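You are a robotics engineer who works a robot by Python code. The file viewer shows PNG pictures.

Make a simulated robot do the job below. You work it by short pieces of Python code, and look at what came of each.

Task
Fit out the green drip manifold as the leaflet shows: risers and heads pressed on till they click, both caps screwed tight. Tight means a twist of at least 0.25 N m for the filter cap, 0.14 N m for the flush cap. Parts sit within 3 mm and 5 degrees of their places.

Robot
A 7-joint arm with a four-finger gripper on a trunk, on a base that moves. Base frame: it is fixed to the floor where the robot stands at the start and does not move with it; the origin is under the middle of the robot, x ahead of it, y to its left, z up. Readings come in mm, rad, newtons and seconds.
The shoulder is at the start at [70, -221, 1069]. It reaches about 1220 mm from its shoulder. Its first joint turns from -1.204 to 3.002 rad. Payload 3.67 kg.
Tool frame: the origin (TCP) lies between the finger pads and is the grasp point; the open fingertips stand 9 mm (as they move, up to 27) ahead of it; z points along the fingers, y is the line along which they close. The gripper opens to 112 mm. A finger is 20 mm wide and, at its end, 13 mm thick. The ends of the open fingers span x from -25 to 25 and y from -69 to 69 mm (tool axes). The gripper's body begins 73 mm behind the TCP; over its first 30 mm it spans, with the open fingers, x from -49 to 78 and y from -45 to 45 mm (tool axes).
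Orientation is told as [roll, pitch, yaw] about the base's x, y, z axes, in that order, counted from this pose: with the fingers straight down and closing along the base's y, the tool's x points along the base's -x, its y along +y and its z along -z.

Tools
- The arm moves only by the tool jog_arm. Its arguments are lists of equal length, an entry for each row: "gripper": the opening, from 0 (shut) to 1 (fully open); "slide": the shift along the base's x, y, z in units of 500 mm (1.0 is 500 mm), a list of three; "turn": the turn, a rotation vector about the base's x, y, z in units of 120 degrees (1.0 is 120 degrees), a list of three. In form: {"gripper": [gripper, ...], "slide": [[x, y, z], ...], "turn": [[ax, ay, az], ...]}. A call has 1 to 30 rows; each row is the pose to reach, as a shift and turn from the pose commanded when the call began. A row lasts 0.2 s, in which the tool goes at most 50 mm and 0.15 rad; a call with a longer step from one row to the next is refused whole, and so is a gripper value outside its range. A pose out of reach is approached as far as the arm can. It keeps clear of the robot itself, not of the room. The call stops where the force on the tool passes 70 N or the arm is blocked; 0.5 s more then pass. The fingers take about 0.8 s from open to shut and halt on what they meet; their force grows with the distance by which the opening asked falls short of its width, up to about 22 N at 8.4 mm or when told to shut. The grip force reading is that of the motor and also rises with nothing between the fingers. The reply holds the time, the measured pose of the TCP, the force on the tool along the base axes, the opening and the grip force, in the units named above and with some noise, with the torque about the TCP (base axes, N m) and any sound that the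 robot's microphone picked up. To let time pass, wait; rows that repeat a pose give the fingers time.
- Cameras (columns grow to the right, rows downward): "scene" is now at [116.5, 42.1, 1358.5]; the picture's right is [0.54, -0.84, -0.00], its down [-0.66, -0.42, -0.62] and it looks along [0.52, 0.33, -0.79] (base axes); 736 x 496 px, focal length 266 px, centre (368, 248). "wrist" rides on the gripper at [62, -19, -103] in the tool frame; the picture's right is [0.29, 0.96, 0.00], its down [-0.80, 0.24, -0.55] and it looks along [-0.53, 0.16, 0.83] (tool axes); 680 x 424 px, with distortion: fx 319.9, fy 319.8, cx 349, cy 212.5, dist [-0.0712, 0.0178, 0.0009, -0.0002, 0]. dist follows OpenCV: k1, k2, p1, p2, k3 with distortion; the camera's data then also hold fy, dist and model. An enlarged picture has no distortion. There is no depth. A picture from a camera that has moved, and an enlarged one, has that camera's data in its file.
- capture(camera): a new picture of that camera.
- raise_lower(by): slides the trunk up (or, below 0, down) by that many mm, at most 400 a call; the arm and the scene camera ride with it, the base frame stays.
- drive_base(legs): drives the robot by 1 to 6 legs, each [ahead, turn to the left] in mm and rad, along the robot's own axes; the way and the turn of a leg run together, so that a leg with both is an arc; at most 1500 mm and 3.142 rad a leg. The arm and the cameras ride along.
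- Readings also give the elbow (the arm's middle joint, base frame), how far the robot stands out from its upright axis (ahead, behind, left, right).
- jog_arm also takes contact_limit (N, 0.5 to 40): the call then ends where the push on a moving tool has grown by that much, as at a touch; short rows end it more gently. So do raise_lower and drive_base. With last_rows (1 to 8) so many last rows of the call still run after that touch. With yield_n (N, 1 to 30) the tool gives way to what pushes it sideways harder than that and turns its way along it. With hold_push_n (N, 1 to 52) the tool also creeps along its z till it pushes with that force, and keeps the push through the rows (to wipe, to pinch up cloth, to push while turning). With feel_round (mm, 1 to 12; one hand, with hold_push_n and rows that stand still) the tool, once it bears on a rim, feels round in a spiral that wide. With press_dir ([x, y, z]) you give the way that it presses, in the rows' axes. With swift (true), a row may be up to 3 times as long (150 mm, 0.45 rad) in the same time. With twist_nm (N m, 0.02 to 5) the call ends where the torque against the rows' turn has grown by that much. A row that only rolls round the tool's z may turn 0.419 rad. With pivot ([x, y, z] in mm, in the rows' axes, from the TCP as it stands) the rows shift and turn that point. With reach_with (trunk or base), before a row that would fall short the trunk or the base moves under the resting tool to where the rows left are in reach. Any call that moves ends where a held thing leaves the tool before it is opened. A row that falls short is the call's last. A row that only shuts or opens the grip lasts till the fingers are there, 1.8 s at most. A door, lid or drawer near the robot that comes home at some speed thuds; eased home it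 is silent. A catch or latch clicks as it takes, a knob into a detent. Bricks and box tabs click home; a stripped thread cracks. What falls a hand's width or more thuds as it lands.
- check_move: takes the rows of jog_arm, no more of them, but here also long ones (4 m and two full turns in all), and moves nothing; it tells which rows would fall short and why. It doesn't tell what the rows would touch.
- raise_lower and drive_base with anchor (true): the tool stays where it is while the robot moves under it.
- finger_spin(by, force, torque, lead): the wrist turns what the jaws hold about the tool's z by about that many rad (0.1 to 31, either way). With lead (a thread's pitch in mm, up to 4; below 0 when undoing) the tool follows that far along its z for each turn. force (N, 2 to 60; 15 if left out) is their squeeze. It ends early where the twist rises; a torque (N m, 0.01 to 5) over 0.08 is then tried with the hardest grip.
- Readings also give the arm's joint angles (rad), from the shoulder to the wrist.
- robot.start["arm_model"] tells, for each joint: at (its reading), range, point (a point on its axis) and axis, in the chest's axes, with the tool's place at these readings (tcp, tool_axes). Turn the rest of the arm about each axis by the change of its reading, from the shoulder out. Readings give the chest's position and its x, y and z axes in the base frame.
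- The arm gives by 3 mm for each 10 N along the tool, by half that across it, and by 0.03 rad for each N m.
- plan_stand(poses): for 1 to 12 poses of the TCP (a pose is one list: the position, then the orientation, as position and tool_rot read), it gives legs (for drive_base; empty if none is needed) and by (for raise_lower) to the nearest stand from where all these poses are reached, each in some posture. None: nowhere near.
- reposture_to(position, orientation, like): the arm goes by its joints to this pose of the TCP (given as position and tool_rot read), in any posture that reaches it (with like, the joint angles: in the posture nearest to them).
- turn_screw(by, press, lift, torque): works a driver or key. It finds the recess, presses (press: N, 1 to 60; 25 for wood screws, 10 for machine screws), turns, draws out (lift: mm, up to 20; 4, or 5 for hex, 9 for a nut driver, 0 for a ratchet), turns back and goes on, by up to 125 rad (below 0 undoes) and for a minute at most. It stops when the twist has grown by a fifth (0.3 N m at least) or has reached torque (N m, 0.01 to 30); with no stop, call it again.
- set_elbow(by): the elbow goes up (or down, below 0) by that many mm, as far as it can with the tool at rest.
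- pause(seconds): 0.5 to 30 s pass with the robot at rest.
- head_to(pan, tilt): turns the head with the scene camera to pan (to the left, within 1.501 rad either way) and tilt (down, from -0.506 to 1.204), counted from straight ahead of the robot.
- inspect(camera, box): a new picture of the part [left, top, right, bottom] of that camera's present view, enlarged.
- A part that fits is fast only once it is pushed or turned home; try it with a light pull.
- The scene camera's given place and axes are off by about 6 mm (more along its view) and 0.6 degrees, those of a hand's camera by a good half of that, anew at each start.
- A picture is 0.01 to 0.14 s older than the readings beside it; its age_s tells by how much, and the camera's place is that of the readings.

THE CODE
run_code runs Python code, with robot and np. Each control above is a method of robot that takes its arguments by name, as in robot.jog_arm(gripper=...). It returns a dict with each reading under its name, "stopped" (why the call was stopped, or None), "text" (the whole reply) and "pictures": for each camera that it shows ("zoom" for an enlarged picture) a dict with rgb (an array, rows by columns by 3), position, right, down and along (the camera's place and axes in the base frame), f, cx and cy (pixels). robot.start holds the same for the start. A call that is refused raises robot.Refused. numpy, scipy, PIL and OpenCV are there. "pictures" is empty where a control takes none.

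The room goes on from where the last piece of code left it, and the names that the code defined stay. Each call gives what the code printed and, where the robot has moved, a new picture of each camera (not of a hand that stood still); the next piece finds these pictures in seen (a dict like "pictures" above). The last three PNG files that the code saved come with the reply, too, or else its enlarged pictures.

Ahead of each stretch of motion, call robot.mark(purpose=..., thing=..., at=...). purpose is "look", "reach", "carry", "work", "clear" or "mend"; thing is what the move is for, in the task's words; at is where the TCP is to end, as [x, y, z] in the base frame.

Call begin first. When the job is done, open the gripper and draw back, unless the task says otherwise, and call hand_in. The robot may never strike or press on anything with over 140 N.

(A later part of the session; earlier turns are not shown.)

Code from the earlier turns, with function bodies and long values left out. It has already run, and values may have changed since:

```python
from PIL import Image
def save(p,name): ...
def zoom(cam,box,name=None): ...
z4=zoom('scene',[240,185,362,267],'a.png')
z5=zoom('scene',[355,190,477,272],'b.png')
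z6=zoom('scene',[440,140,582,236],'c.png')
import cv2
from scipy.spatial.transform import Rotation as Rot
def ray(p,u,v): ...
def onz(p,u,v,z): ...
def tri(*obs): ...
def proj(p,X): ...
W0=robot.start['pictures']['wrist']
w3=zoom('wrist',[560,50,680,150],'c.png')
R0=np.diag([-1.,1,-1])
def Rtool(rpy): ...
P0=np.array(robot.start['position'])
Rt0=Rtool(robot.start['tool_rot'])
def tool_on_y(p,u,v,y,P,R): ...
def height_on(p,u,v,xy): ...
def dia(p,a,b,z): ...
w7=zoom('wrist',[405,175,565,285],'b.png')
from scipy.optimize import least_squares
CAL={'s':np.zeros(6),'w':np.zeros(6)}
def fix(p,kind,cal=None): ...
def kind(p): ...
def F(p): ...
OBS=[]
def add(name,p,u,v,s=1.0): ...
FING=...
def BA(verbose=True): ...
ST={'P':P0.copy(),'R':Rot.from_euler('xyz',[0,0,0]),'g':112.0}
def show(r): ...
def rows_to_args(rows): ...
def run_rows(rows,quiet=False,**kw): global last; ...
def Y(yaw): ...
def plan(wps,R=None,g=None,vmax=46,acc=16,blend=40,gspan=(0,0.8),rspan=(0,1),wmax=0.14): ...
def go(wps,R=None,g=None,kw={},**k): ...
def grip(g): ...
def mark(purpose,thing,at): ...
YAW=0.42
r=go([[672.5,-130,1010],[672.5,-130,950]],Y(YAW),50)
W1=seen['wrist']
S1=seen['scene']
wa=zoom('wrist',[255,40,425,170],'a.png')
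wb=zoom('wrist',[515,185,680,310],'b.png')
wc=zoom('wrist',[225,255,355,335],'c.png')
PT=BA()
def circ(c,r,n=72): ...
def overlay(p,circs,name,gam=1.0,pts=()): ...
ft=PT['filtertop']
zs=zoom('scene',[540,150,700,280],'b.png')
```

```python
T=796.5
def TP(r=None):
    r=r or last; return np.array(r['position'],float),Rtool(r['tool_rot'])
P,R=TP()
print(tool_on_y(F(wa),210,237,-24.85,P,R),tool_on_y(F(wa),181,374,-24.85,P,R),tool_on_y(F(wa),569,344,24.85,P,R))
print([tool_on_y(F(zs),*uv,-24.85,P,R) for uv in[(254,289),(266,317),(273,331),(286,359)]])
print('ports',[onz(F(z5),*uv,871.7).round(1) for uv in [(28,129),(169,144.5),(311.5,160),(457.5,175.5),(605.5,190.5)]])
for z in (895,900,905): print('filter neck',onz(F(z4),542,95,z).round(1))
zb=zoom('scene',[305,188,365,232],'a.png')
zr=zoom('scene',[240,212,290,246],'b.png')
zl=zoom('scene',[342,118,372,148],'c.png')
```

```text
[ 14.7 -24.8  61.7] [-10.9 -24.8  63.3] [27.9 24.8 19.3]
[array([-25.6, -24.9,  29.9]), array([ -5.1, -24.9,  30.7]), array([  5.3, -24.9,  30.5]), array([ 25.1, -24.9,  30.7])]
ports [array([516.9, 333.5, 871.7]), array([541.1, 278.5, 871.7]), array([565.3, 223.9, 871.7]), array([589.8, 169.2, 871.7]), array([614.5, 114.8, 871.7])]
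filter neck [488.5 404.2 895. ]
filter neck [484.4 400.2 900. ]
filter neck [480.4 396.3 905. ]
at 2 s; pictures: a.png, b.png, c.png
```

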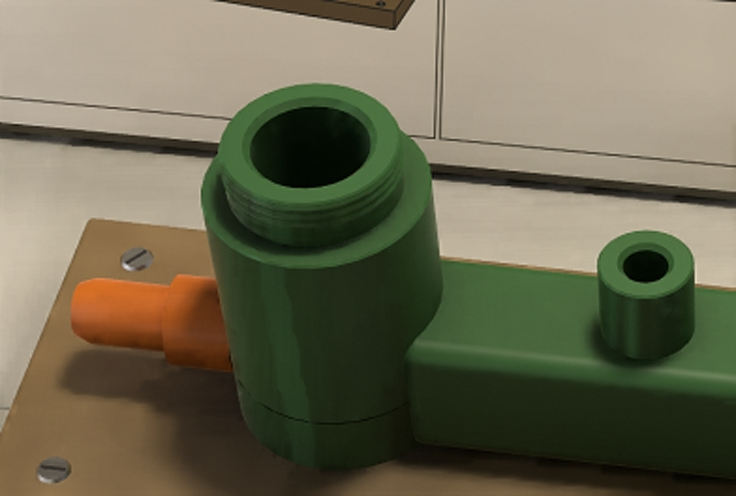

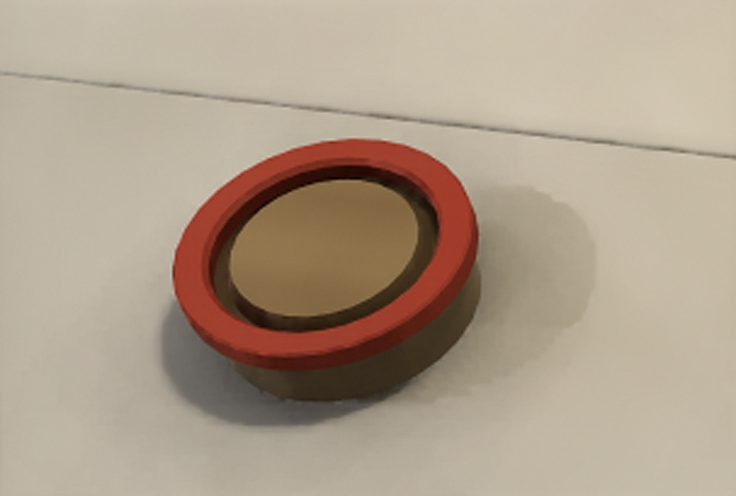

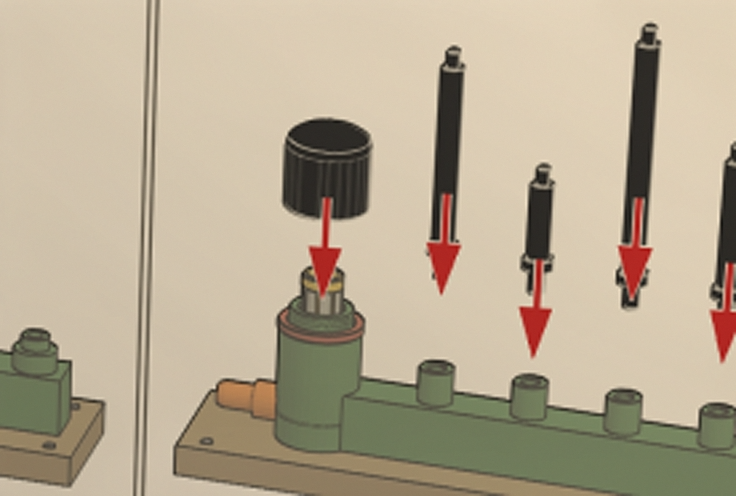

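```python
for a,b in [((210,237),(286,359)),((181,374),(273,331))]:
    X,e=tri((F(wa),*a),(F(zs),*b));print((R.T@(X-P)).round(1),e)
def tool_on_x(p,u,v,x,P,R):
    o,d=ray(p,u,v);o=R.T@(o-P);d=R.T@d
    return (o+d*(x-o[0])/d[0]).round(1)
print(tool_on_x(F(wa),569,344,24.9,P,R),tool_on_x(F(wa),210,237,24.9,P,R))
print(R.T@(wa['position']-P), Rt0.T@(W0['position']-P0))
```

```text
[ 25.5 -23.3  29.4] [0.8, 0.8]
[  5.8 -23.2  28.9] [0.9, 0.9]
[24.9 28.  29. ] [ 24.9 -22.9  29. ]
[  62.1776  -18.1228 -102.2   ] [  61.3799  -20.1614 -103.    ]
at 2 s; pictures: none, as the robot has not moved
```

```python
B0=np.stack([W0['right'],W0['down'],W0['along']],1)
RC=Rt0.T@B0; RC1=R.T@np.stack([wa['right'],wa['down'],wa['along']],1)
print(RC,RC1)
RC=Rot.from_matrix([RC,RC1]).mean().as_matrix()
OFF=np.array([61.9,-19.1,-102.8])
def tcp_of(p):
    B=Rot.from_matrix(np.stack([p['right'],p['down'],p['along']],1)).as_matrix();Rt=B@RC.T
    return np.array(p['position'])-Rt@OFF,Rt
def now():
    p=robot.capture(camera='wrist')['pictures']['wrist'];P,Rt=tcp_of(p)
    return P,Rot.from_matrix(Rt@R0.T)
P0,Rt0=tcp_of(W0);print(P0,tcp_of(wa)[0],ST['P'])
PT=BA()
P,R=tcp_of(wa)
print(tool_on_x(F(wa),569,344,24.9,P,R),tool_on_x(F(wa),210,237,24.9,P,R))
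print([tool_on_y(F(zs),*uv,-24.85,P,R) for uv in[(254,289),(266,317),(273,331),(286,359)]])
```

```text
[[ 0.289  -0.7973 -0.5299]
 [ 0.9573  0.241   0.1595]
 [ 0.0005 -0.5534  0.8329]] [[ 0.2877 -0.7969 -0.5312]
 [ 0.9577  0.2387  0.1605]
 [-0.0011 -0.5549  0.8319]]
[ 685.5403 -264.6243 1150.6411] [ 672.5928 -128.6331  951.659 ] [ 672.5 -130.   950. ]
scene [ 1.7915  2.1355  6.5756 -0.0045 -0.0124 -0.0011] [2.9231 2.2187 2.9246 0.0033 0.004  0.0025]
wrist [ 3.0722 -1.6853 -3.2216  0.0043  0.0083 -0.0002] [0.294  0.4142 1.0137 0.0016 0.0017 0.0017]
fing [24.8864  5.0693  9.2448 56.0818] rms 0.49338525243996334 fres [ 0.1 -0.1 -0.5  0.8  0.2 -0.  -0.1  0.7 -0.2 -0.1  0.  -0.7  0.1  0.2  0.3 -0.6]
boardscrew [589.6  83.  818.5] [0.5 1.1 1.3] [0.7, 0.1, 0.3]
boardscrew2 [655.6 115.2 816.2] [0.7 3.2 3. ] [0.5, 0.6]
corner [ 632.1 -261.6  795.9] [0.7 0.6 3.5] [1.6, 0.3]
filtertop [ 672.  -129.8  881.8] [0.5 0.5 1.5] [0.5, 0.5, 0.6]
flushcap [835.1 -13.4 814. ] [1.3 1.2 1.8] [2.4, 1.3, 1.2, 0.3]
flushneck [615.2 114.2 871.8] [0.6 1.2 1.2] [0.8, 0.8, 0.8]
port4 [590.2 168.2 872.6] [0.7 1.3 1.2] [0.6, 1.5, 2.1]
rackc1 [896.7 -32.5 818.8] [1.5 1.1 1.8] [0.3, 0.7, 0.4]
redtip [ 875.  -112.3  825.4] [2.3 1.2 2.4] [1.3, 1.4]
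screw1 [ 673.7 -186.8  797. ] [0.6 0.4 1.7] [0.9, 0.5, 0.4]
screw2 [ 798.3 -129.9  797.7] [1.1 0.8 1.7] [0.1, 0.1]
screw3 [924.  -72.9 796.8] [1.4 1.  1.7] [0.8, 0.4, 0.8, 0.6]
screw4 [1048.6  -16.3  797.8] [2.5 1.6 2.4] [0.2, 0.2]
[24.9 25.1 26.4] [ 24.9 -25.   26.3]
[array([-24. , -24.9,  27. ]), array([ -3.5, -24.9,  27.7]), array([  6.9, -24.9,  27.5]), array([ 26.5, -24.9,  27.7])]
at 2 s; pictures: none, as the robot has not moved
```

```python
T=797
def rel(target):
    P,_=now();return ST['P']+np.array(target,float)-P
print(now()[0],now()[0])
r=go([rel([672,-129.8,895.5])],g=38)
print(now()[0],ST['P'])
r=grip(12)
print(now()[0],ST['P'])
wa=zoom('wrist',[240,90,470,300],'a.png')
zs=zoom('scene',[525,205,625,285],'b.png')
```

```text
[ 672.5928 -128.6331  951.659 ] [ 672.5928 -128.6331  951.659 ]
{'t': 3.4, 'position': [671.7, -132.2, 896.9], 'tool_rot': [0.0, 0.0, 0.422], 'wrist_force': [-0.8, -0.6, 0.5], 'wrist_torque': [-0.01, 0.03, 0.03], 'grip_width': 38.0, 'gripper_force': 0.0, 'joint angles': [2.58, -0.005, 0.18, 1.979, -0.159, -0.613, -0.134], 'stopped': None}
   >> ["joints allow a turn about the tool's z of: [1.222, -3.665]"]
[ 672.9572 -131.4296  894.0132] [ 671.9072 -131.1669  893.841 ]
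{'t': 4.0, 'position': [672.0, -130.4, 896.8], 'tool_rot': [0.002, 0.0, 0.422], 'wrist_force': [-0.7, -0.3, -0.5], 'wrist_torque': [0.0, -0.01, 0.0], 'grip_width': 23.8, 'gripper_force': 21.6, 'joint angles': [2.58, -0.007, 0.182, 1.981, -0.157, -0.611, -0.134], 'stopped': None}
   >> ['mean force: [-0.06, 0.13, -0.36]', "joints allow a turn about the tool's z of: [1.222, -3.665]"]
[ 672.2551 -130.5811  894.1324] [ 671.9072 -131.1669  893.841 ]
at 4 s; pictures: scene, wrist, a.png, b.png
```

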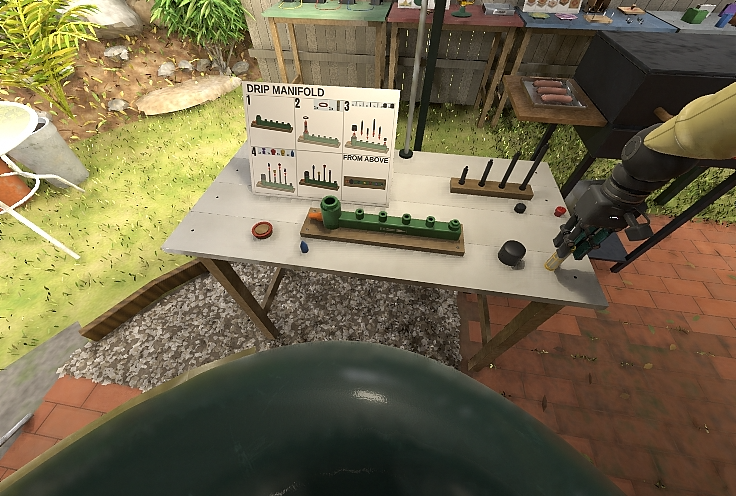

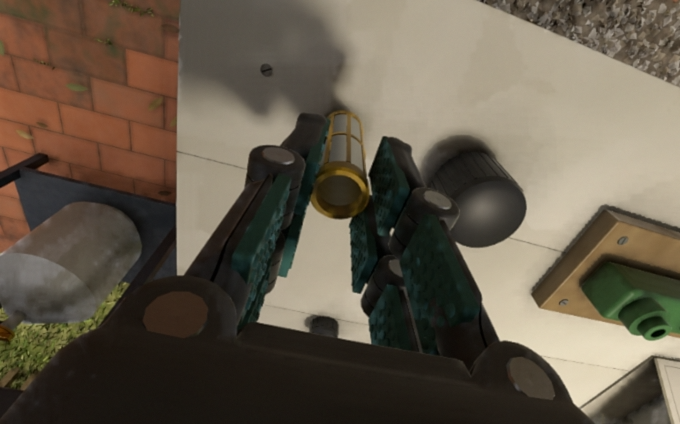

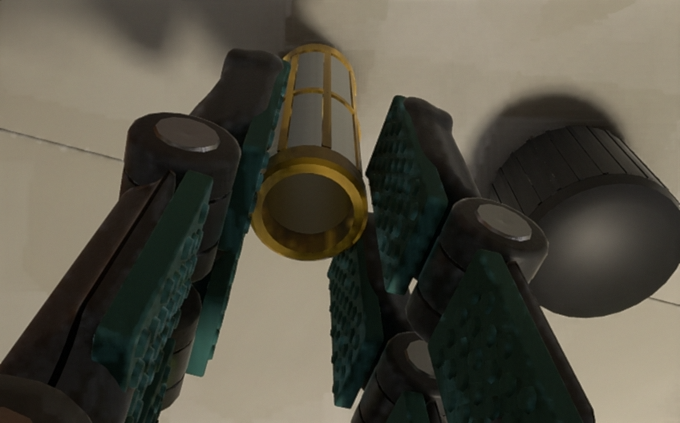

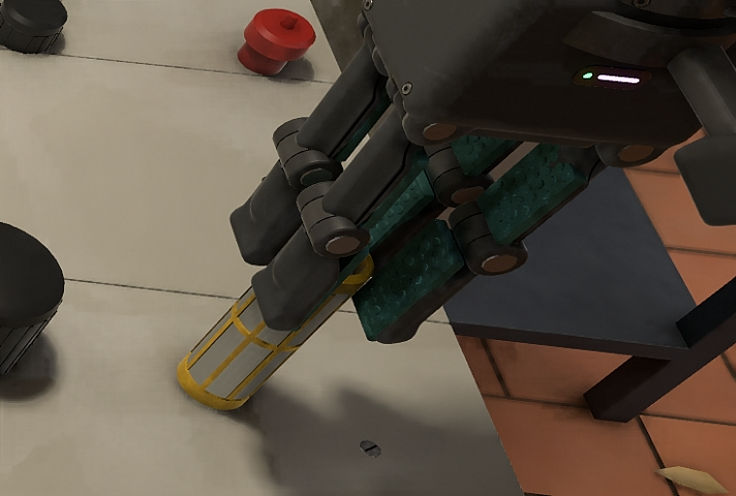

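```python
wfil=wa
print(onz(F(zb),313,141,898))
HIST=[]
def rec():
    P,Rr=now();HIST.append((ST['P'].copy(),np.array(last['position']),P))
    print('cmd',ST['P'].round(1),'read-cmd',(np.array(last['position'])-ST['P']).round(1),'cam-cmd',(P-ST['P']).round(1),'rot',Rr.as_euler('xyz').round(4))
rec()
mark('carry','filter screen',[486.3,401.5,930])
r=go([[672,-131,1000],[500,360,1045],[486.3,401.5,1020]],blend=70)
rec()
wa=zoom('wrist',[270,60,420,190],'a.png')
zs=zoom('scene',[295,165,375,235],'b.png')
```

```text
[487.8272 401.4833 898.    ]
cmd [ 671.9 -131.2  893.8] read-cmd [0.1 0.8 3. ] cam-cmd [0.3 0.6 0.3] rot [0.0008 0.0013 0.4204]
{'t': 9.8, 'position': [487.4, 402.7, 1020.3], 'tool_rot': [0.0, 0.0, 0.422], 'wrist_force': [-0.3, -0.9, -0.3], 'wrist_torque': [0.0, 0.04, 0.01], 'grip_width': 23.8, 'gripper_force': 21.9, 'joint angles': [2.365, -0.279, 1.222, 1.538, -0.702, -1.157, 1.058], 'stopped': None}
   >> ["joints allow a turn about the tool's z of: [0.0, -4.363]"]
cmd [ 486.3  401.5 1020. ] read-cmd [1.1 1.2 0.3] cam-cmd [ 0.8  0.9 -0.2] rot [-0.0006 -0.0004  0.4228]
at 10 s; pictures: scene, wrist, a.png, b.png
```

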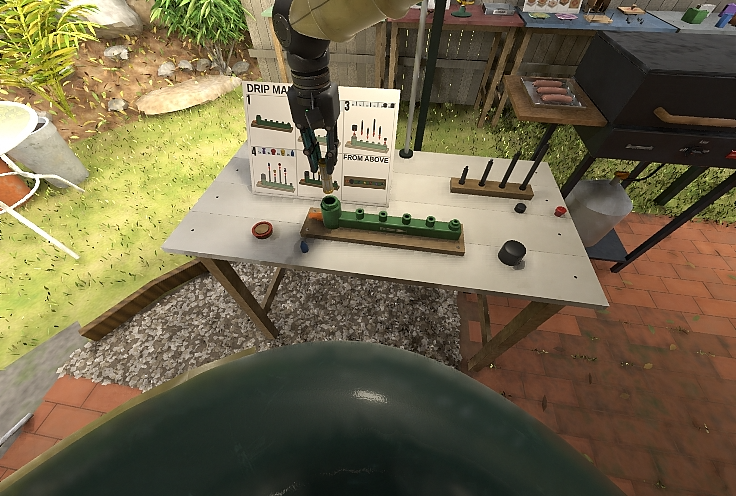

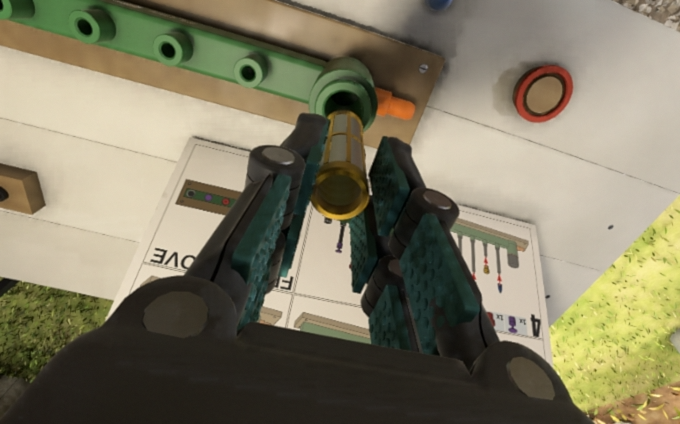

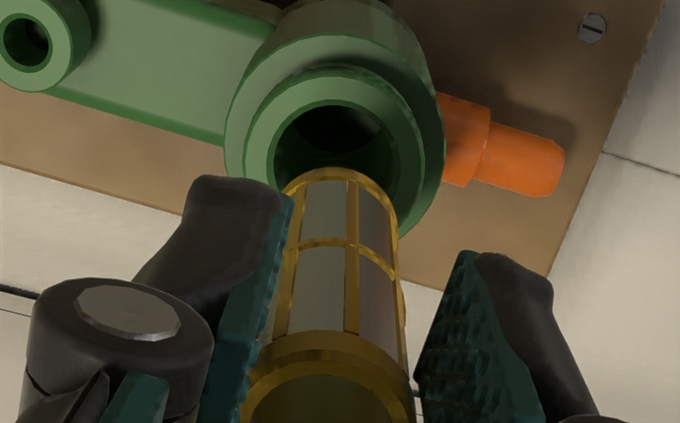

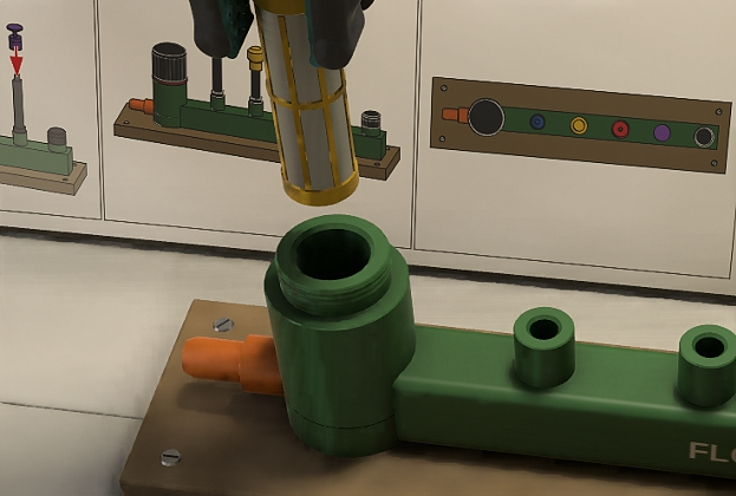

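```python
W2=seen['wrist'];w2a=wa;s2a=zs
w2b=zoom('wrist',[140,15,290,100],'a.png')
w2c=zoom('wrist',[500,55,600,130],'b.png')
w2d=zoom('wrist',[0,0,130,70],'c.png')
```

```text
at 10 s; pictures: a.png, b.png, c.png
```

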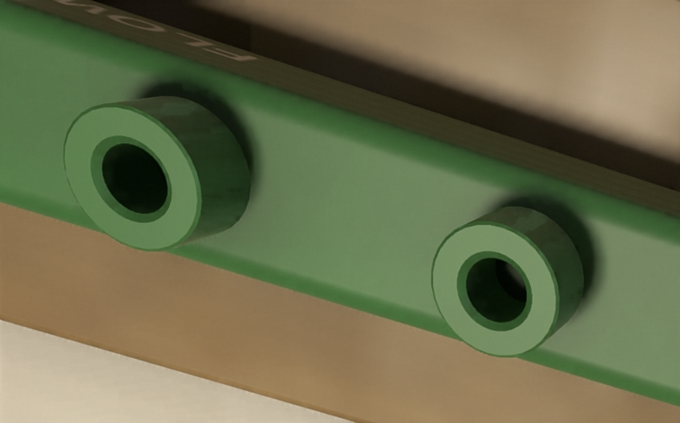

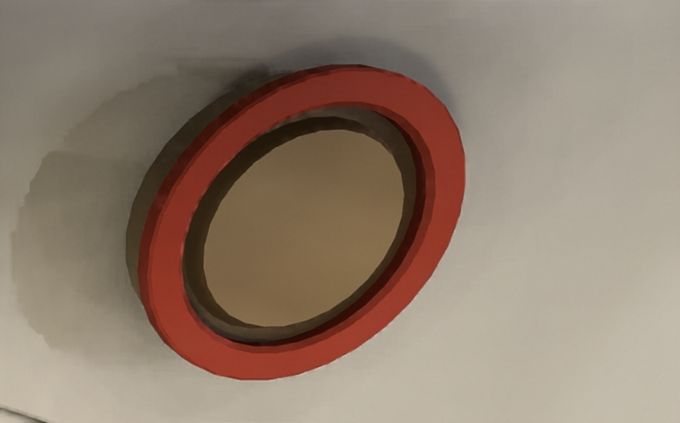

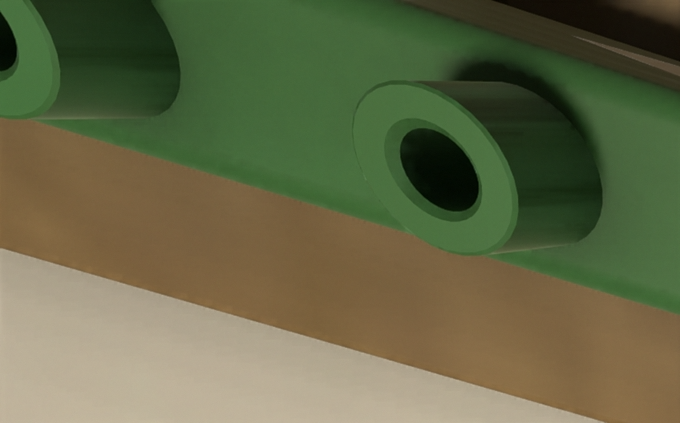

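```python
from scipy.ndimage import map_coordinates, gaussian_filter
def fitc(p,uv,z,r,sign=0,rng=1.0,arc=None,ch=None,fixr=False,it=3,c0=None):
    q=F(p);c=onz(q,*uv,z) if c0 is None else np.array(c0,float)
    im=np.asarray(p['rgb']).astype(float)
    im=im.mean(2) if ch is None else im@np.array(ch,float)
    im=gaussian_filter(im,0.8)
    a=np.linspace(0,2*np.pi,90,endpoint=False) if arc is None else np.radians(np.linspace(arc[0],arc[1],60))
    n=np.stack([np.cos(a),np.sin(a),0*a],1)
    for k in range(it):
        ds=np.linspace(-rng,rng,41);E=[]
        for nn in n:
            X=c+np.outer(r+ds,nn);w=proj(q,X)-0.5
            if w[:,0].min()<0 or w[:,1].min()<0 or w[:,0].max()>im.shape[1]-1 or w[:,1].max()>im.shape[0]-1: continue
            g=np.gradient(map_coordinates(im,[w[:,1],w[:,0]],order=1));g=np.abs(g) if sign==0 else g*sign
            g=np.convolve(g,[1,2,3,2,1],'same');E.append(X[np.argmax(g)])
        E=np.array(E)
        s=least_squares(lambda x:np.linalg.norm(E[:,:2]-x[:2],axis=1)-(r if fixr else x[2]),[c[0],c[1],r],loss='cauchy',f_scale=0.12)
        c=np.array([s.x[0],s.x[1],z]);r=r if fixr else s.x[2];rng=max(rng*0.7,0.4)
    return proj(q,c)[0],c,round(float(r),2),round(float(np.median(np.abs(s.fun))),2)
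def stopid(p): return (kind(p),)+tuple(np.round(p['position'],1)) if kind(p)=='w' else None
DP={}
def F(p):
    q=fix(p,kind(p));k=stopid(p)
    return fix(q,None,DP[k]) if k in DP else q
def BA(verbose=True,only=None):
    names=sorted({o[0] for o in OBS if sum(1 for q in OBS if q[0]==o[0])>1})
    stops=sorted({stopid(o[1]) for o in OBS}-{None});ns=len(stops)
    X0=[tri(*[(F(p),u,v) for n,p,u,v,s in OBS if n==k])[0] for k in names]
    groups={}
    for n,p,u,v,s in OBS:
        if n in names: groups.setdefault(id(p),[p,[],[],[]]);g=groups[id(p)];g[1].append(names.index(n));g[2].append((u,v));g[3].append(s)
    o=16+6*ns
    def res(x):
        cal={'s':x[:6],'w':x[6:12]};fg=x[12:16];D=x[16:o].reshape(-1,6);X=x[o:].reshape(-1,3)
        r=[x[:3]/[4,4,7],x[3:6]/0.008,x[6:9]/[3,3,4.5],x[9:12]/0.005,(fg-[24.9,5,9.3,56])/[0.4,0.5,0.6,0.4]]
        for p,u,v,sy,i in FING:
            Pt=np.array([[fg[0],fg[1],-fg[1],-fg[0]][i],sy*fg[3],fg[2]])
            r.append((proj(fix(p,'w',cal['w']),P0+Rt0@Pt)[0]-[u,v])/3)
        r.append((D/[.6,.6,.6,.001,.001,.001]).ravel())
        for p,idx,uv,s in groups.values():
            k=kind(p);q=fix(p,k,cal[k])
            if k=='w': q=fix(q,k,D[stops.index(stopid(p))])
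            r.append(((proj(q,X[idx])-uv)/np.array(s)[:,None]).ravel())
        for grp in LEVEL:
            zz=X[[names.index(n) for n in grp if n in names],2];r.append((zz-zz.mean())/0.15)
        return np.concatenate(r)
    x0=np.concatenate([CAL['s'],CAL['w'],[25,5,9,56],np.ravel([DP.get(k,np.zeros(6)) for k in stops]),np.ravel(X0)])
    sol=least_squares(res,x0,loss='soft_l1',f_scale=2,x_scale='jac',max_nfev=12)
    x=sol.x;CAL['s']=x[:6];CAL['w']=x[6:12]
    for i,k in enumerate(stops): DP[k]=x[16+6*i:22+6*i]
    sd=np.sqrt(np.diag(np.linalg.inv(sol.jac.T@sol.jac)))
    PT={n:x[o+3*i:o+3+3*i] for i,n in enumerate(names)}
    if verbose:
        print('scene',x[:6],sd[:6]);print('wrist',x[6:12],sd[6:12]);print('rms',np.sqrt(np.mean(sol.fun**2)))
        for k in stops[:0]: print(k,DP[k])
        for i,n in enumerate(names):
            if only and not n.startswith(only): continue
            e=[np.linalg.norm(proj(F(p),PT[n])[0]-[u,v]).round(1) for m,p,u,v,s in OBS if m==n]
            print(n,PT[n].round(1),sd[o+3*i:o+3+3*i].round(1),[float(a) for a in e])
    return PT
LEVEL=[['screw1','screw2','screw3','screw4'],['port1','port2','port3','port4'],['boardscrew','boardscrew2','boardscrew3']]
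OBS[:]=[o for o in OBS if o[0]!='port4']
for n,p,uv in [('port1',w2b,(494.5,289)),('port2',w2b,(131.5,179)),('port3',w2d,(433,170)),('port4',wb,(556,345)),('port4',w3,(654,265))]:
    f=fitc(p,uv,872,5.8,sign=1,rng=0.7);print(n,f);add(n,p,*f[0],1)
for n,uv in zip(['port1','port2','port3','port4'],[(28,129),(169,144.5),(311.5,160),(457.5,175.5)]):
    f=fitc(z5,uv,872,10.8,sign=0,rng=0.8,ch=[-1,1,0]);print(n,uv,f);add(n,z5,*uv,1)
f=fitc(zb,(646.5,262),872,5.8,sign=1,rng=0.5);print(f)
f=fitc(zb,(313,141),898,14.6,sign=1,rng=0.5);print(f)
f2=fitc(w2a,(333,167),898,14.6,sign=1,rng=0.8,arc=(110,300));print(f2)
add('bowl',zb,313,141,1.5);add('bowl',w2a,*f2[0],1.5)
add('boardscrew3',w2a,592,29);add('boardscrew3',zb,54,469)
add('boss',w2c,304,228,2);add('boss',zr,324,248,2)
PT=BA()
overlay(w2a,[(PT['bowl'],14.6),(PT['bowl'],18.6),(PT['bowl']-[0,0,14],25)],'a.png')
overlay(zb,[(PT['bowl'],14.6),(PT['bowl'],18.6),(PT['bowl']-[0,0,14],25),(PT['port1'],5.8),(PT['port1'],10.6)],'b.png')
```

```text
port1 (array([496.5389, 287.0805]), array([513.2799, 331.8698, 872.    ]), 5.57, 0.13)
port2 (array([129.6605, 181.0637]), array([539.0018, 277.947 , 872.    ]), 6.05, 0.12)
port3 (array([431.9253, 170.4786]), array([563.186, 224.169, 872.   ]), 6.19, 0.09)
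port4 (array([555.2177, 347.4113]), array([590.3044, 170.588 , 872.    ]), 6.41, 0.06)
port4 (array([651.8411, 265.3173]), array([590.4712, 168.5076, 872.    ]), 5.16, 0.07)
port1 (28, 129) (array([ 28.0791, 130.243 ]), array([517.1404, 332.6262, 872.    ]), 10.94, 0.09)
port2 (169, 144.5) (array([169.0712, 145.5312]), array([541.5291, 277.6262, 872.    ]), 10.95, 0.1)
port3 (311.5, 160) (array([312.3345, 161.1156]), array([565.8214, 222.772 , 872.    ]), 10.94, 0.1)
port4 (457.5, 175.5) (array([458.0186, 176.8515]), array([590.1159, 168.0716, 872.    ]), 10.84, 0.11)
(array([645.5718, 262.5087]), array([517.5922, 333.1568, 872.    ]), 6.43, 0.06)
(array([309.4461, 141.9124]), array([487.1638, 401.9663, 898.    ]), 14.98, 0.06)
(array([333.4289, 169.8567]), array([483.6133, 399.5893, 898.    ]), 14.82, 0.03)
scene [ 1.5965  2.7796  7.0492 -0.0055 -0.012  -0.0047] [1.7957 1.7577 1.4647 0.0025 0.0023 0.0015]
wrist [ 3.0615 -1.5268 -3.6035  0.0041  0.0084 -0.0011] [0.3409 0.4973 1.0268 0.0025 0.002  0.0014]
rms 0.7957288701067187
boardscrew [589.2  82.7 819.1] [0.9 0.8 1.3] [2.0, 0.2, 0.4]
boardscrew2 [654.9 112.1 819.7] [0.9 1.  1.3] [1.5, 1.0]
boardscrew3 [425.3 442.4 818.6] [0.9 1.  1.3] [1.5, 3.3]
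boss [361.3 545.7 819.6] [1.  1.4 1.7] [1.8, 2.3]
bowl [483.9 398.7 900.2] [0.9 0.9 1.5] [1.1, 1.1]
corner [ 632.1 -261.7  796.5] [1.  0.8 3.5] [1.8, 0.3]
filtertop [ 672.  -129.6  881.9] [0.8 0.6 1.4] [1.1, 0.6, 0.8]
flushcap [835.1 -12.9 814.1] [1.4 1.1 1.8] [2.7, 1.4, 1.3, 0.2]
flushneck [614.7 114.4 872. ] [0.8 0.8 1.2] [0.5, 1.0, 0.5]
port1 [514.  331.3 873. ] [0.8 0.8 1.2] [0.5, 1.9]
port2 [539.7 277.3 872.9] [0.8 0.8 1.2] [0.2, 1.0]
port3 [564.  223.4 872.9] [0.9 0.9 1.2] [0.2, 1.9]
port4 [589.9 168.4 872.9] [0.8 0.9 1.2] [2.0, 1.9, 2.3]
rackc1 [896.9 -32.  818.9] [1.6 1.  1.7] [0.3, 0.8, 0.5]
redtip [ 875.3 -111.7  825.5] [2.4 1.1 2.4] [1.4, 1.7]
screw1 [ 673.6 -186.7  797.3] [0.8 0.7 1.5] [0.3, 0.4, 0.1]
screw2 [ 798.8 -129.6  797.3] [1.2 0.8 1.5] [0.5, 0.5]
screw3 [923.8 -72.5 797.3] [1.5 0.9 1.5] [0.3, 0.5, 0.6, 0.8]
screw4 [1049.4  -15.3  797.3] [2.  1.2 1.5] [0.1, 0.3]
at 10 s; pictures: a.png, b.png
```

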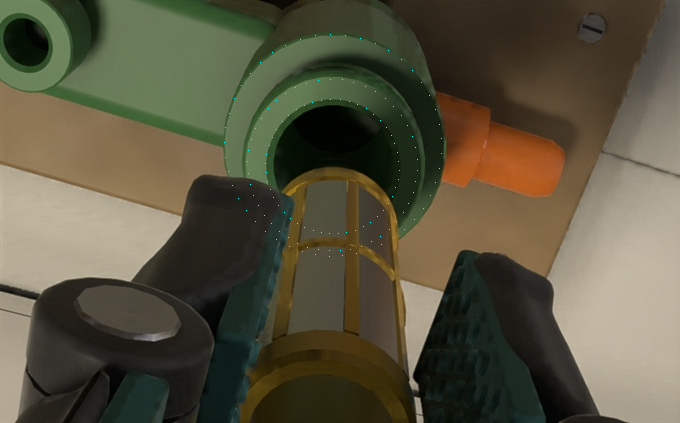

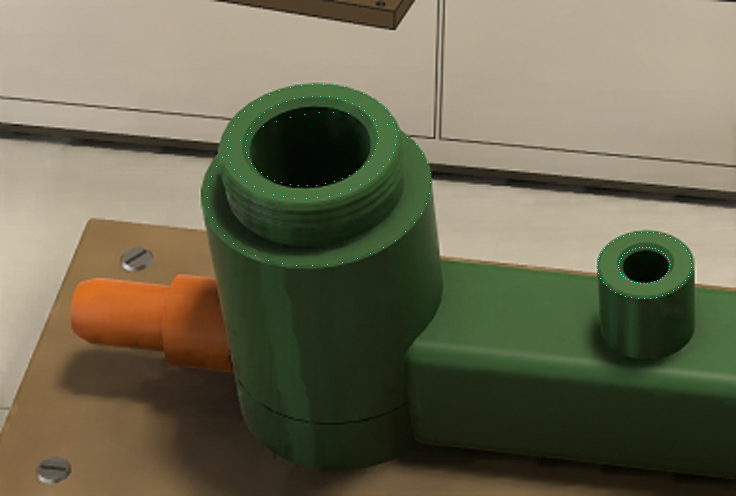

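```python
OBS[:]=[o for o in OBS if not o[0].startswith(('port','bowl'))]
for n,p,uv in [('port1',w2b,(494.5,290)),('port2',w2b,(131.5,179)),('port3',w2d,(434,170)),('port4',wb,(555.2,347.4)),('port4',w3,(656,266))]:
    f=fitc(p,uv,873,6.45,sign=1,rng=0.4);print(n,f);add(n,p,*f[0],1)
for n,uv in zip(['port1','port2','port3','port4'],[(28,130),(169,145.5),(312,161),(458,176.8)]):
    f=fitc(z5,uv,873,6.45,sign=1,rng=0.4);print(n,uv,f);add(n,z5,*f[0],1)
f=fitc(zb,(645.5,262.5),873,6.45,sign=1,rng=0.4);print(f);add('port1',zb,*f[0],1)
f=fitc(zb,(310,142),900,14.9,sign=1,rng=0.4);print(f);add('bowl',zb,*f[0],1)
add('bowl',w2a,*f2[0],1)
PT=BA(only=('port','bo','flushn'))
P,R=tcp_of(w2a);print(P)
fb=fitc(w2a,None,0,12.4,sign=-1,rng=1.5,arc=(140,270),c0=P-[0,0,97.5],ch=[1,0,0],fixr=True);print(fb)
ftp=fitc(wfil,(308,211),882,12.2,sign=-1,rng=0.8,ch=[1,0,-1]);print(ftp,tcp_of(wfil)[0])
overlay(w2a,[(PT['bowl'],14.9),(fb[1],12.4)],'a.png')
overlay(s2a,[(PT['bowl'],14.9),(fb[1],12.4)],'b.png')
```

```text
port1 (array([494.6379, 291.7554]), array([514.7953, 331.4638, 873.    ]), 6.38, 0.02)
port2 (array([131.4493, 179.9787]), array([539.3832, 277.4845, 873.    ]), 6.38, 0.02)
port3 (array([433.4045, 170.7494]), array([563.8889, 223.6431, 873.    ]), 6.35, 0.04)
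port4 (array([554.865 , 347.5571]), array([590.0203, 169.2132, 873.    ]), 6.47, 0.07)
port4 (array([655.9665, 266.2443]), array([589.8649, 169.2474, 873.    ]), 6.4, 0.11)
port1 (28, 130) (array([ 28.1964, 129.0149]), array([515.0775, 331.4145, 873.    ]), 6.34, 0.11)
port2 (169, 145.5) (array([169.0924, 144.4104]), array([539.5672, 276.7841, 873.    ]), 6.37, 0.1)
port3 (312, 161) (array([312.504 , 159.8942]), array([564.136, 222.241, 873.   ]), 6.28, 0.08)
port4 (458, 176.8) (array([458.3868, 175.6942]), array([588.6489, 167.7528, 873.    ]), 6.3, 0.13)
(array([645.6113, 262.5007]), array([514.8982, 331.5638, 873.    ]), 6.39, 0.06)
(array([309.4366, 141.8621]), array([483.3566, 398.9991, 900.    ]), 14.84, 0.06)
scene [-0.2822  3.5429  7.6661 -0.0062 -0.0079 -0.0063] [1.6233 1.7308 1.3933 0.0025 0.0021 0.0013]
wrist [ 4.078  -1.7809 -3.3595  0.0033  0.0019 -0.0041] [0.3032 0.4778 1.0086 0.0024 0.0018 0.0013]
rms 0.44536692080630924
boardscrew [590.2  81.5 816.7] [0.8 0.7 1.2] [0.8, 0.5, 0.4]
boardscrew2 [655.9 111.4 816.7] [0.9 0.9 1.2] [0.6, 0.6]
boardscrew3 [426.  442.  816.8] [0.9 0.9 1.2] [0.5, 0.7]
boss [362.1 546.5 815.5] [1.  1.3 1.6] [0.0, 0.0]
bowl [484.8 399.5 896.6] [0.8 0.8 1.3] [0.2, 0.2]
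flushneck [615.6 113.2 869.9] [0.8 0.8 1.2] [1.0, 0.2, 0.8]
port1 [515.9 331.2 870.5] [0.8 0.7 1.2] [0.1, 0.4, 0.3]
port2 [540.8 276.6 870.5] [0.8 0.7 1.2] [0.1, 0.3]
port3 [565.7 222.  870.5] [0.8 0.8 1.2] [0.1, 0.4]
port4 [590.8 167.6 870.5] [0.8 0.8 1.2] [0.7, 0.2, 1.2]
[ 487.0755  402.3776 1019.8136]
Traceback (most recent call last):
  File "code22", line 12, in <module>
    fb=fitc(w2a,None,0,12.4,sign=-1,rng=1.5,arc=(140,270),c0=P-[0,0,97.5],ch=[1,0,0],fixr=True);print(fb)
  File "code21", line 18, in fitc
    s=least_squares(lambda x:np.linalg.norm(E[:,:2]-x[:2],axis=1)-(r if fixr else x[2]),[c[0],c[1],r],loss='cauchy',f_scale=0.12)
  File "code21", line 18, in <lambda>
    s=least_squares(lambda x:np.linalg.norm(E[:,:2]-x[:2],axis=1)-(r if fixr else x[2]),[c[0],c[1],r],loss='cauchy',f_scale=0.12)
                                            ~^^^^^^
IndexError: too many indices for array: array is 1-dimensional, but 2 were indexed
at 10 s; pictures: none, as the robot has not moved
```

```python
for k in('screw1','filtertop','flushcap','redtip'): print(k,PT[k])
print(DP[stopid(w2a)])
zbm=P[2]-(894.5-PT['screw1'][2])+0.5
fb=fitc(w2a,None,zbm,12.4,sign=-1,rng=1.5,arc=(140,270),c0=[P[0],P[1],zbm],ch=[1,0,0],fixr=True);print(fb)
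ftp=fitc(wfil,(308,211),PT['filtertop'][2],12.2,sign=-1,rng=0.8,ch=[1,0,-1]);print(ftp,tcp_of(wfil)[0])
overlay(w2a,[(PT['bowl'],14.9),(fb[1],12.4)],'a.png')
overlay(s2a,[(PT['bowl'],14.9),(fb[1],12.4)],'b.png')
```

```text
screw1 [ 674.1902 -188.2717  797.628 ]
filtertop [ 672.2578 -130.8951  881.8974]
flushcap [835.8476 -14.6474 813.7353]
redtip [ 875.615  -113.4231  825.9164]
[-0.0886  0.2911  0.0306 -0.0003 -0.0003  0.0001]
(array([334.4525, 228.6434]), array([487.6146, 402.7313, 923.4416]), 12.4, 0.09)
(array([308.106 , 211.7245]), array([ 672.3565, -130.8237,  881.8974]), 12.68, 0.15) [ 672.2551 -130.5811  894.1324]
at 10 s; pictures: a.png, b.png
```

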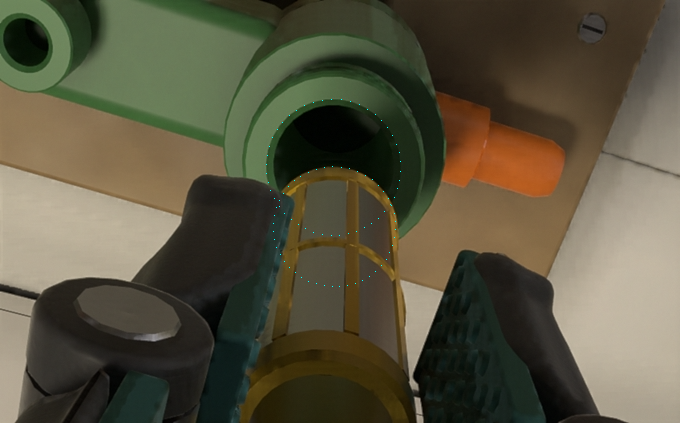

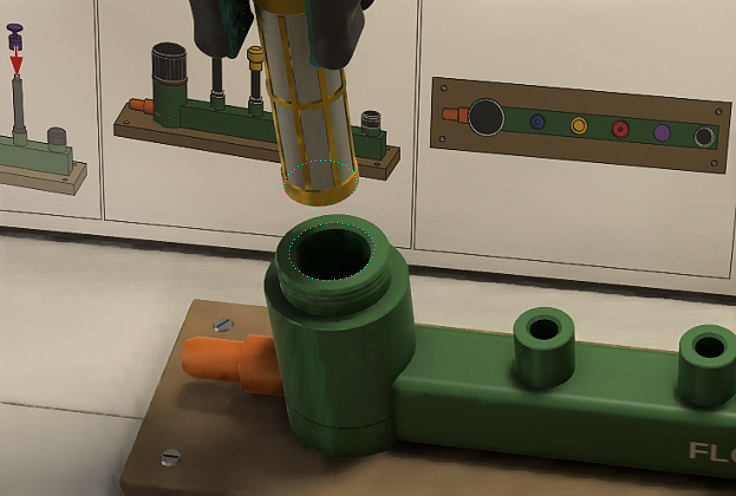

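```python
BOWL=ST['P'][:2]+PT['bowl'][:2]-fb[1][:2];print(BOWL)
mark('carry','filter screen',[*BOWL,927])
r=go([[*BOWL,1003],[*BOWL,924.5]],vmax=5,acc=4,blend=5,kw=dict(contact_limit=4))
rec()
zs=zoom('scene',[295,165,375,235],'b.png')
```

```text
[483.5283 398.3041]
{'t': 14.6, 'position': [484.1, 398.6, 929.9], 'tool_rot': [0.0, 0.0, 0.422], 'wrist_force': [-0.6, 0.3, 0.9], 'wrist_torque': [0.03, 0.05, 0.01], 'grip_width': 23.8, 'gripper_force': 22.5, 'joint angles': [2.264, -0.311, 1.171, 1.599, -0.817, -1.051, 1.136], 'stopped': "stopped in row 21: the force on the tool changed by as much as was asked; the commanded pose now lies on the row's line, as far along as the tool got"}
   >> ["joints allow a turn about the tool's z of: [0.0, -4.363]", "stopped in row 21: the force on the tool changed by as much as was asked; the commanded pose now lies on the row's line, as far along as the tool got"]
cmd [484.1 398.6 929.9] read-cmd [0. 0. 0.] cam-cmd [ 0.1  0.4 -0.9] rot [ 0.0017 -0.0001  0.4211]
at 15 s; pictures: scene, wrist, b.png
```

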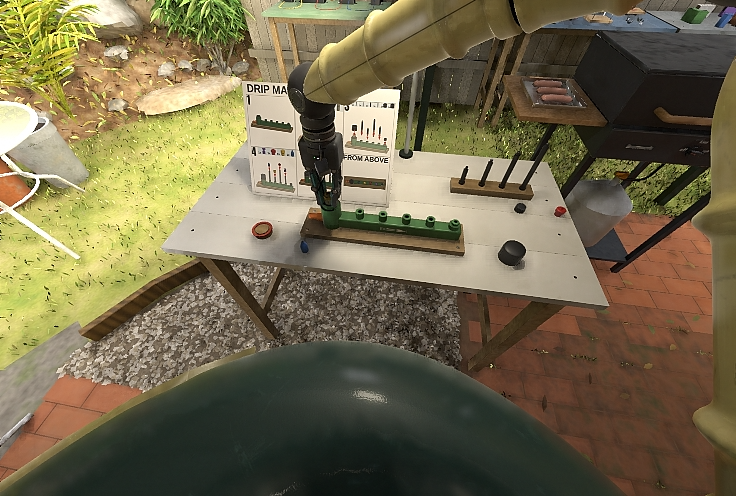

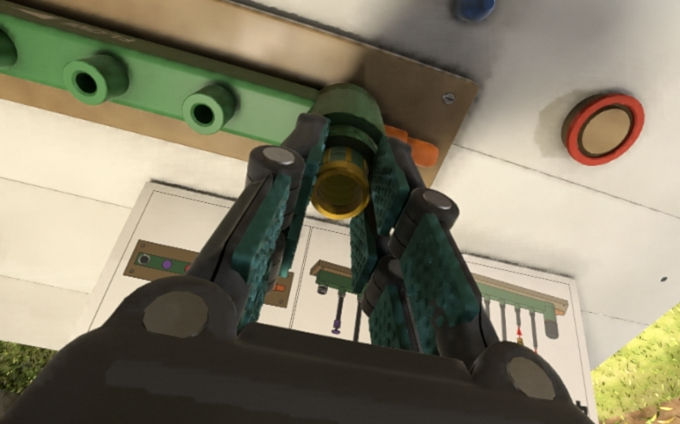

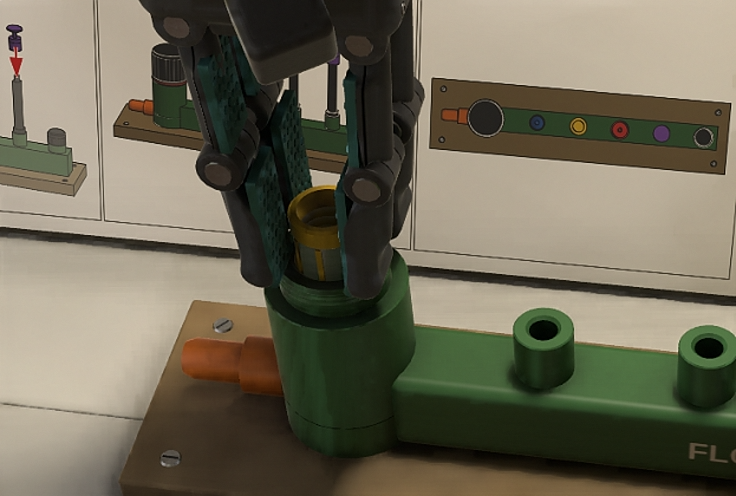

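```python
w3a=zoom('wrist',[545,80,665,175],'a.png')
w3b=zoom('wrist',[50,40,250,150])
w3c=zoom('wrist',[400,0,540,115],'c.png')
for n in('port1','port2'):
    f=fitc(w3b,proj(F(w3b),PT[n])[0],870.5,10.7,sign=-1,rng=1.0,ch=[-1,1.5,0]);
    f=fitc(w3b,f[0],870.5,6.45,sign=1,rng=0.4);print(n,f);add(n,w3b,*f[0],1)
f=fitc(w3a,proj(F(w3a),PT['boss'])[0],815.5,17.5,sign=-1,rng=1.5);print(f);add('boss',w3a,*f[0],1.5)
f=fitc(w2c,proj(F(w2c),PT['boss'])[0],815.5,17.5,sign=-1,rng=1.5);print(f)
f=fitc(zr,proj(F(zr),PT['boss'])[0],815.5,17.5,sign=-1,rng=1.5);print(f)
for p in(w3a,w2c,zr):
    f=fitc(p,proj(F(p),PT['boss']+[0,0,1])[0],816.5,27.3,sign=-1,rng=2,ch=[1,-1,0]);print('ring',f);add('ring',p,*f[0],2)
print(proj(F(w3c),PT['boardscrew3']))
```

```text
port1 (array([526.0857, 286.0832]), array([515.678 , 331.1652, 870.5   ]), 6.42, 0.02)
port2 (array([124.5802, 173.638 ]), array([540.3954, 276.7437, 870.5   ]), 6.37, 0.07)
(array([337.0568, 235.5348]), array([362.6512, 546.8513, 815.5   ]), 16.98, 0.04)
(array([302.6601, 231.256 ]), array([362.562 , 546.7946, 815.5   ]), 16.96, 0.04)
(array([324.3289, 247.1684]), array([362.2901, 546.5598, 815.5   ]), 16.94, 0.04)
ring (array([338.769 , 236.3262]), array([362.8322, 546.3373, 816.5   ]), 26.83, 0.05)
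ring (array([299.3821, 229.3922]), array([363.0111, 545.4563, 816.5   ]), 27.68, 0.29)
ring (array([323.38  , 245.4282]), array([362.0394, 546.0891, 816.5   ]), 26.84, 0.05)
[[256.434 365.92 ]]
at 15 s; pictures: a.png, c.png
```

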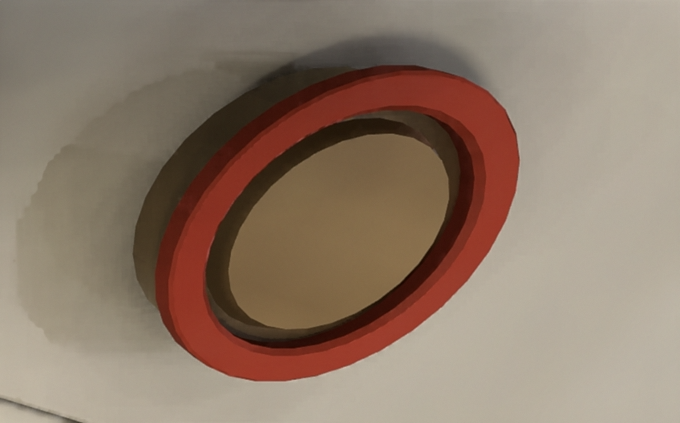

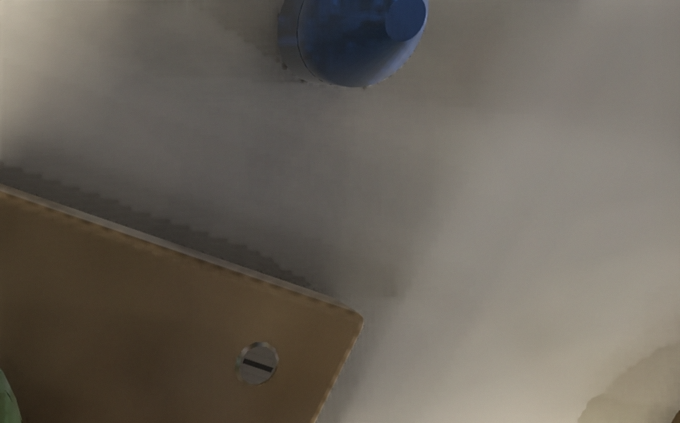

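```python
OBS[:]=[o for o in OBS if o[0]!='ring']
add('boardscrew3',w3c,259,364,1.5)
add('bluetop',w3c,406,15,2);add('bluetop',z4,376.5,342.5,1)
c=np.array([362.5,546.6,0])
for p,n in((w3a,'a.png'),(zr,'b.png')):
    overlay(p,[(c+[0,0,816],27),(c+[0,0,812],27),(c+[0,0,797],25),(c+[0,0,816.5],20.5)],n,0.7)
print(tri((F(w3c),406,15),(F(z4),376.5,342.5)))
```

```text
(array([378.5, 411.2, 835.3]), [0.1, 0.1])
at 15 s; pictures: a.png, b.png
```

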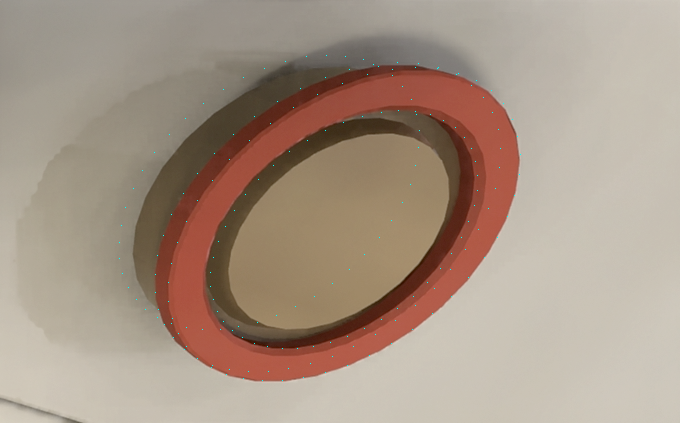

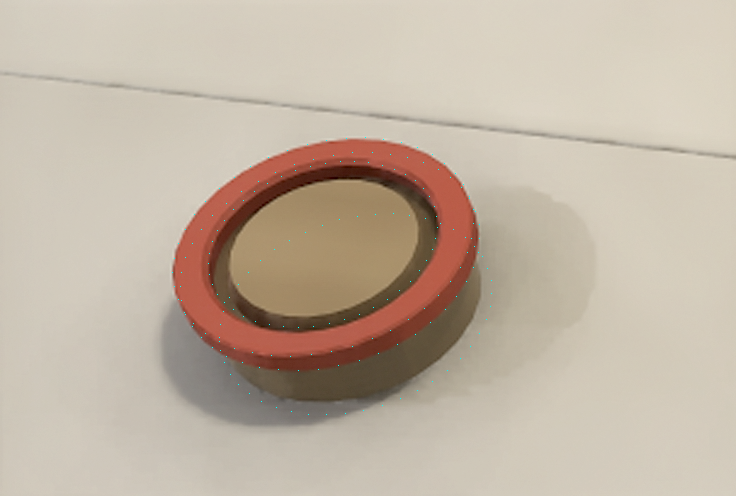

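```python
ST['P']=np.array([*BOWL,929.3]);ST['R']=Y(YAW)
mark('clear','filter screen',[*BOWL,965])
grip(38)
mark('reach','red sealing ring',[361.7,545.8,834.3])
r=go([[*BOWL,975],[375,530,960],[361.7,545.8,900],[361.7,545.8,856]],g=70,blend=30)
rec()
wa=zoom('wrist',[230,70,480,270],'a.png')
f=fitc(wa,proj(F(wa),PT['boss']+[0,0,1])[0],816.2,26.9,sign=-1,rng=2,ch=[1,-1,0]);print('ring',f,tcp_of(wa)[0])
```

```text
{'t': 15.2, 'position': [484.0, 398.4, 929.6], 'tool_rot': [0.0, 0.0, 0.422], 'wrist_force': [0.0, -0.2, 0.5], 'wrist_torque': [0.0, -0.01, -0.01], 'grip_width': 37.6, 'gripper_force': 0.0, 'joint angles': [2.264, -0.311, 1.171, 1.6, -0.817, -1.051, 1.138], 'stopped': None}
   >> ['mean force: [0.2, 0.24, 0.2]', "joints allow a turn about the tool's z of: [0.0, -4.363]"]
{'t': 17.8, 'position': [426.3, 467.5, 969.9], 'tool_rot': [0.0, -0.002, 0.422], 'wrist_force': [-0.1, 0.0, 0.2], 'wrist_torque': [-0.02, -0.05, 0.01], 'grip_width': 57.6, 'gripper_force': 0.0, 'joint angles': [2.009, -0.365, 1.491, 1.491, -1.138, -1.379, 1.375], 'stopped': None}
   >> ["out of reach, approached as far as the arm can: row 5 (row 5: the arm would meet the robot's body; short by 29.0 mm and 0.0 rad)", "joints allow a turn about the tool's z of: [0.175, -4.363]"]
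cmd [361.7 545.8 856. ] read-cmd [ 64.6 -78.3 113.9] cam-cmd [ 64.  -77.5 111.7] rot [ 0.0003 -0.0005  0.4191]
ring (array([579.3223,  89.5844]), array([362.4079, 546.3377, 816.2   ]), 26.97, 0.17) [425.6998 468.2855 967.7343]
at 18 s; pictures: scene, wrist, a.png
```

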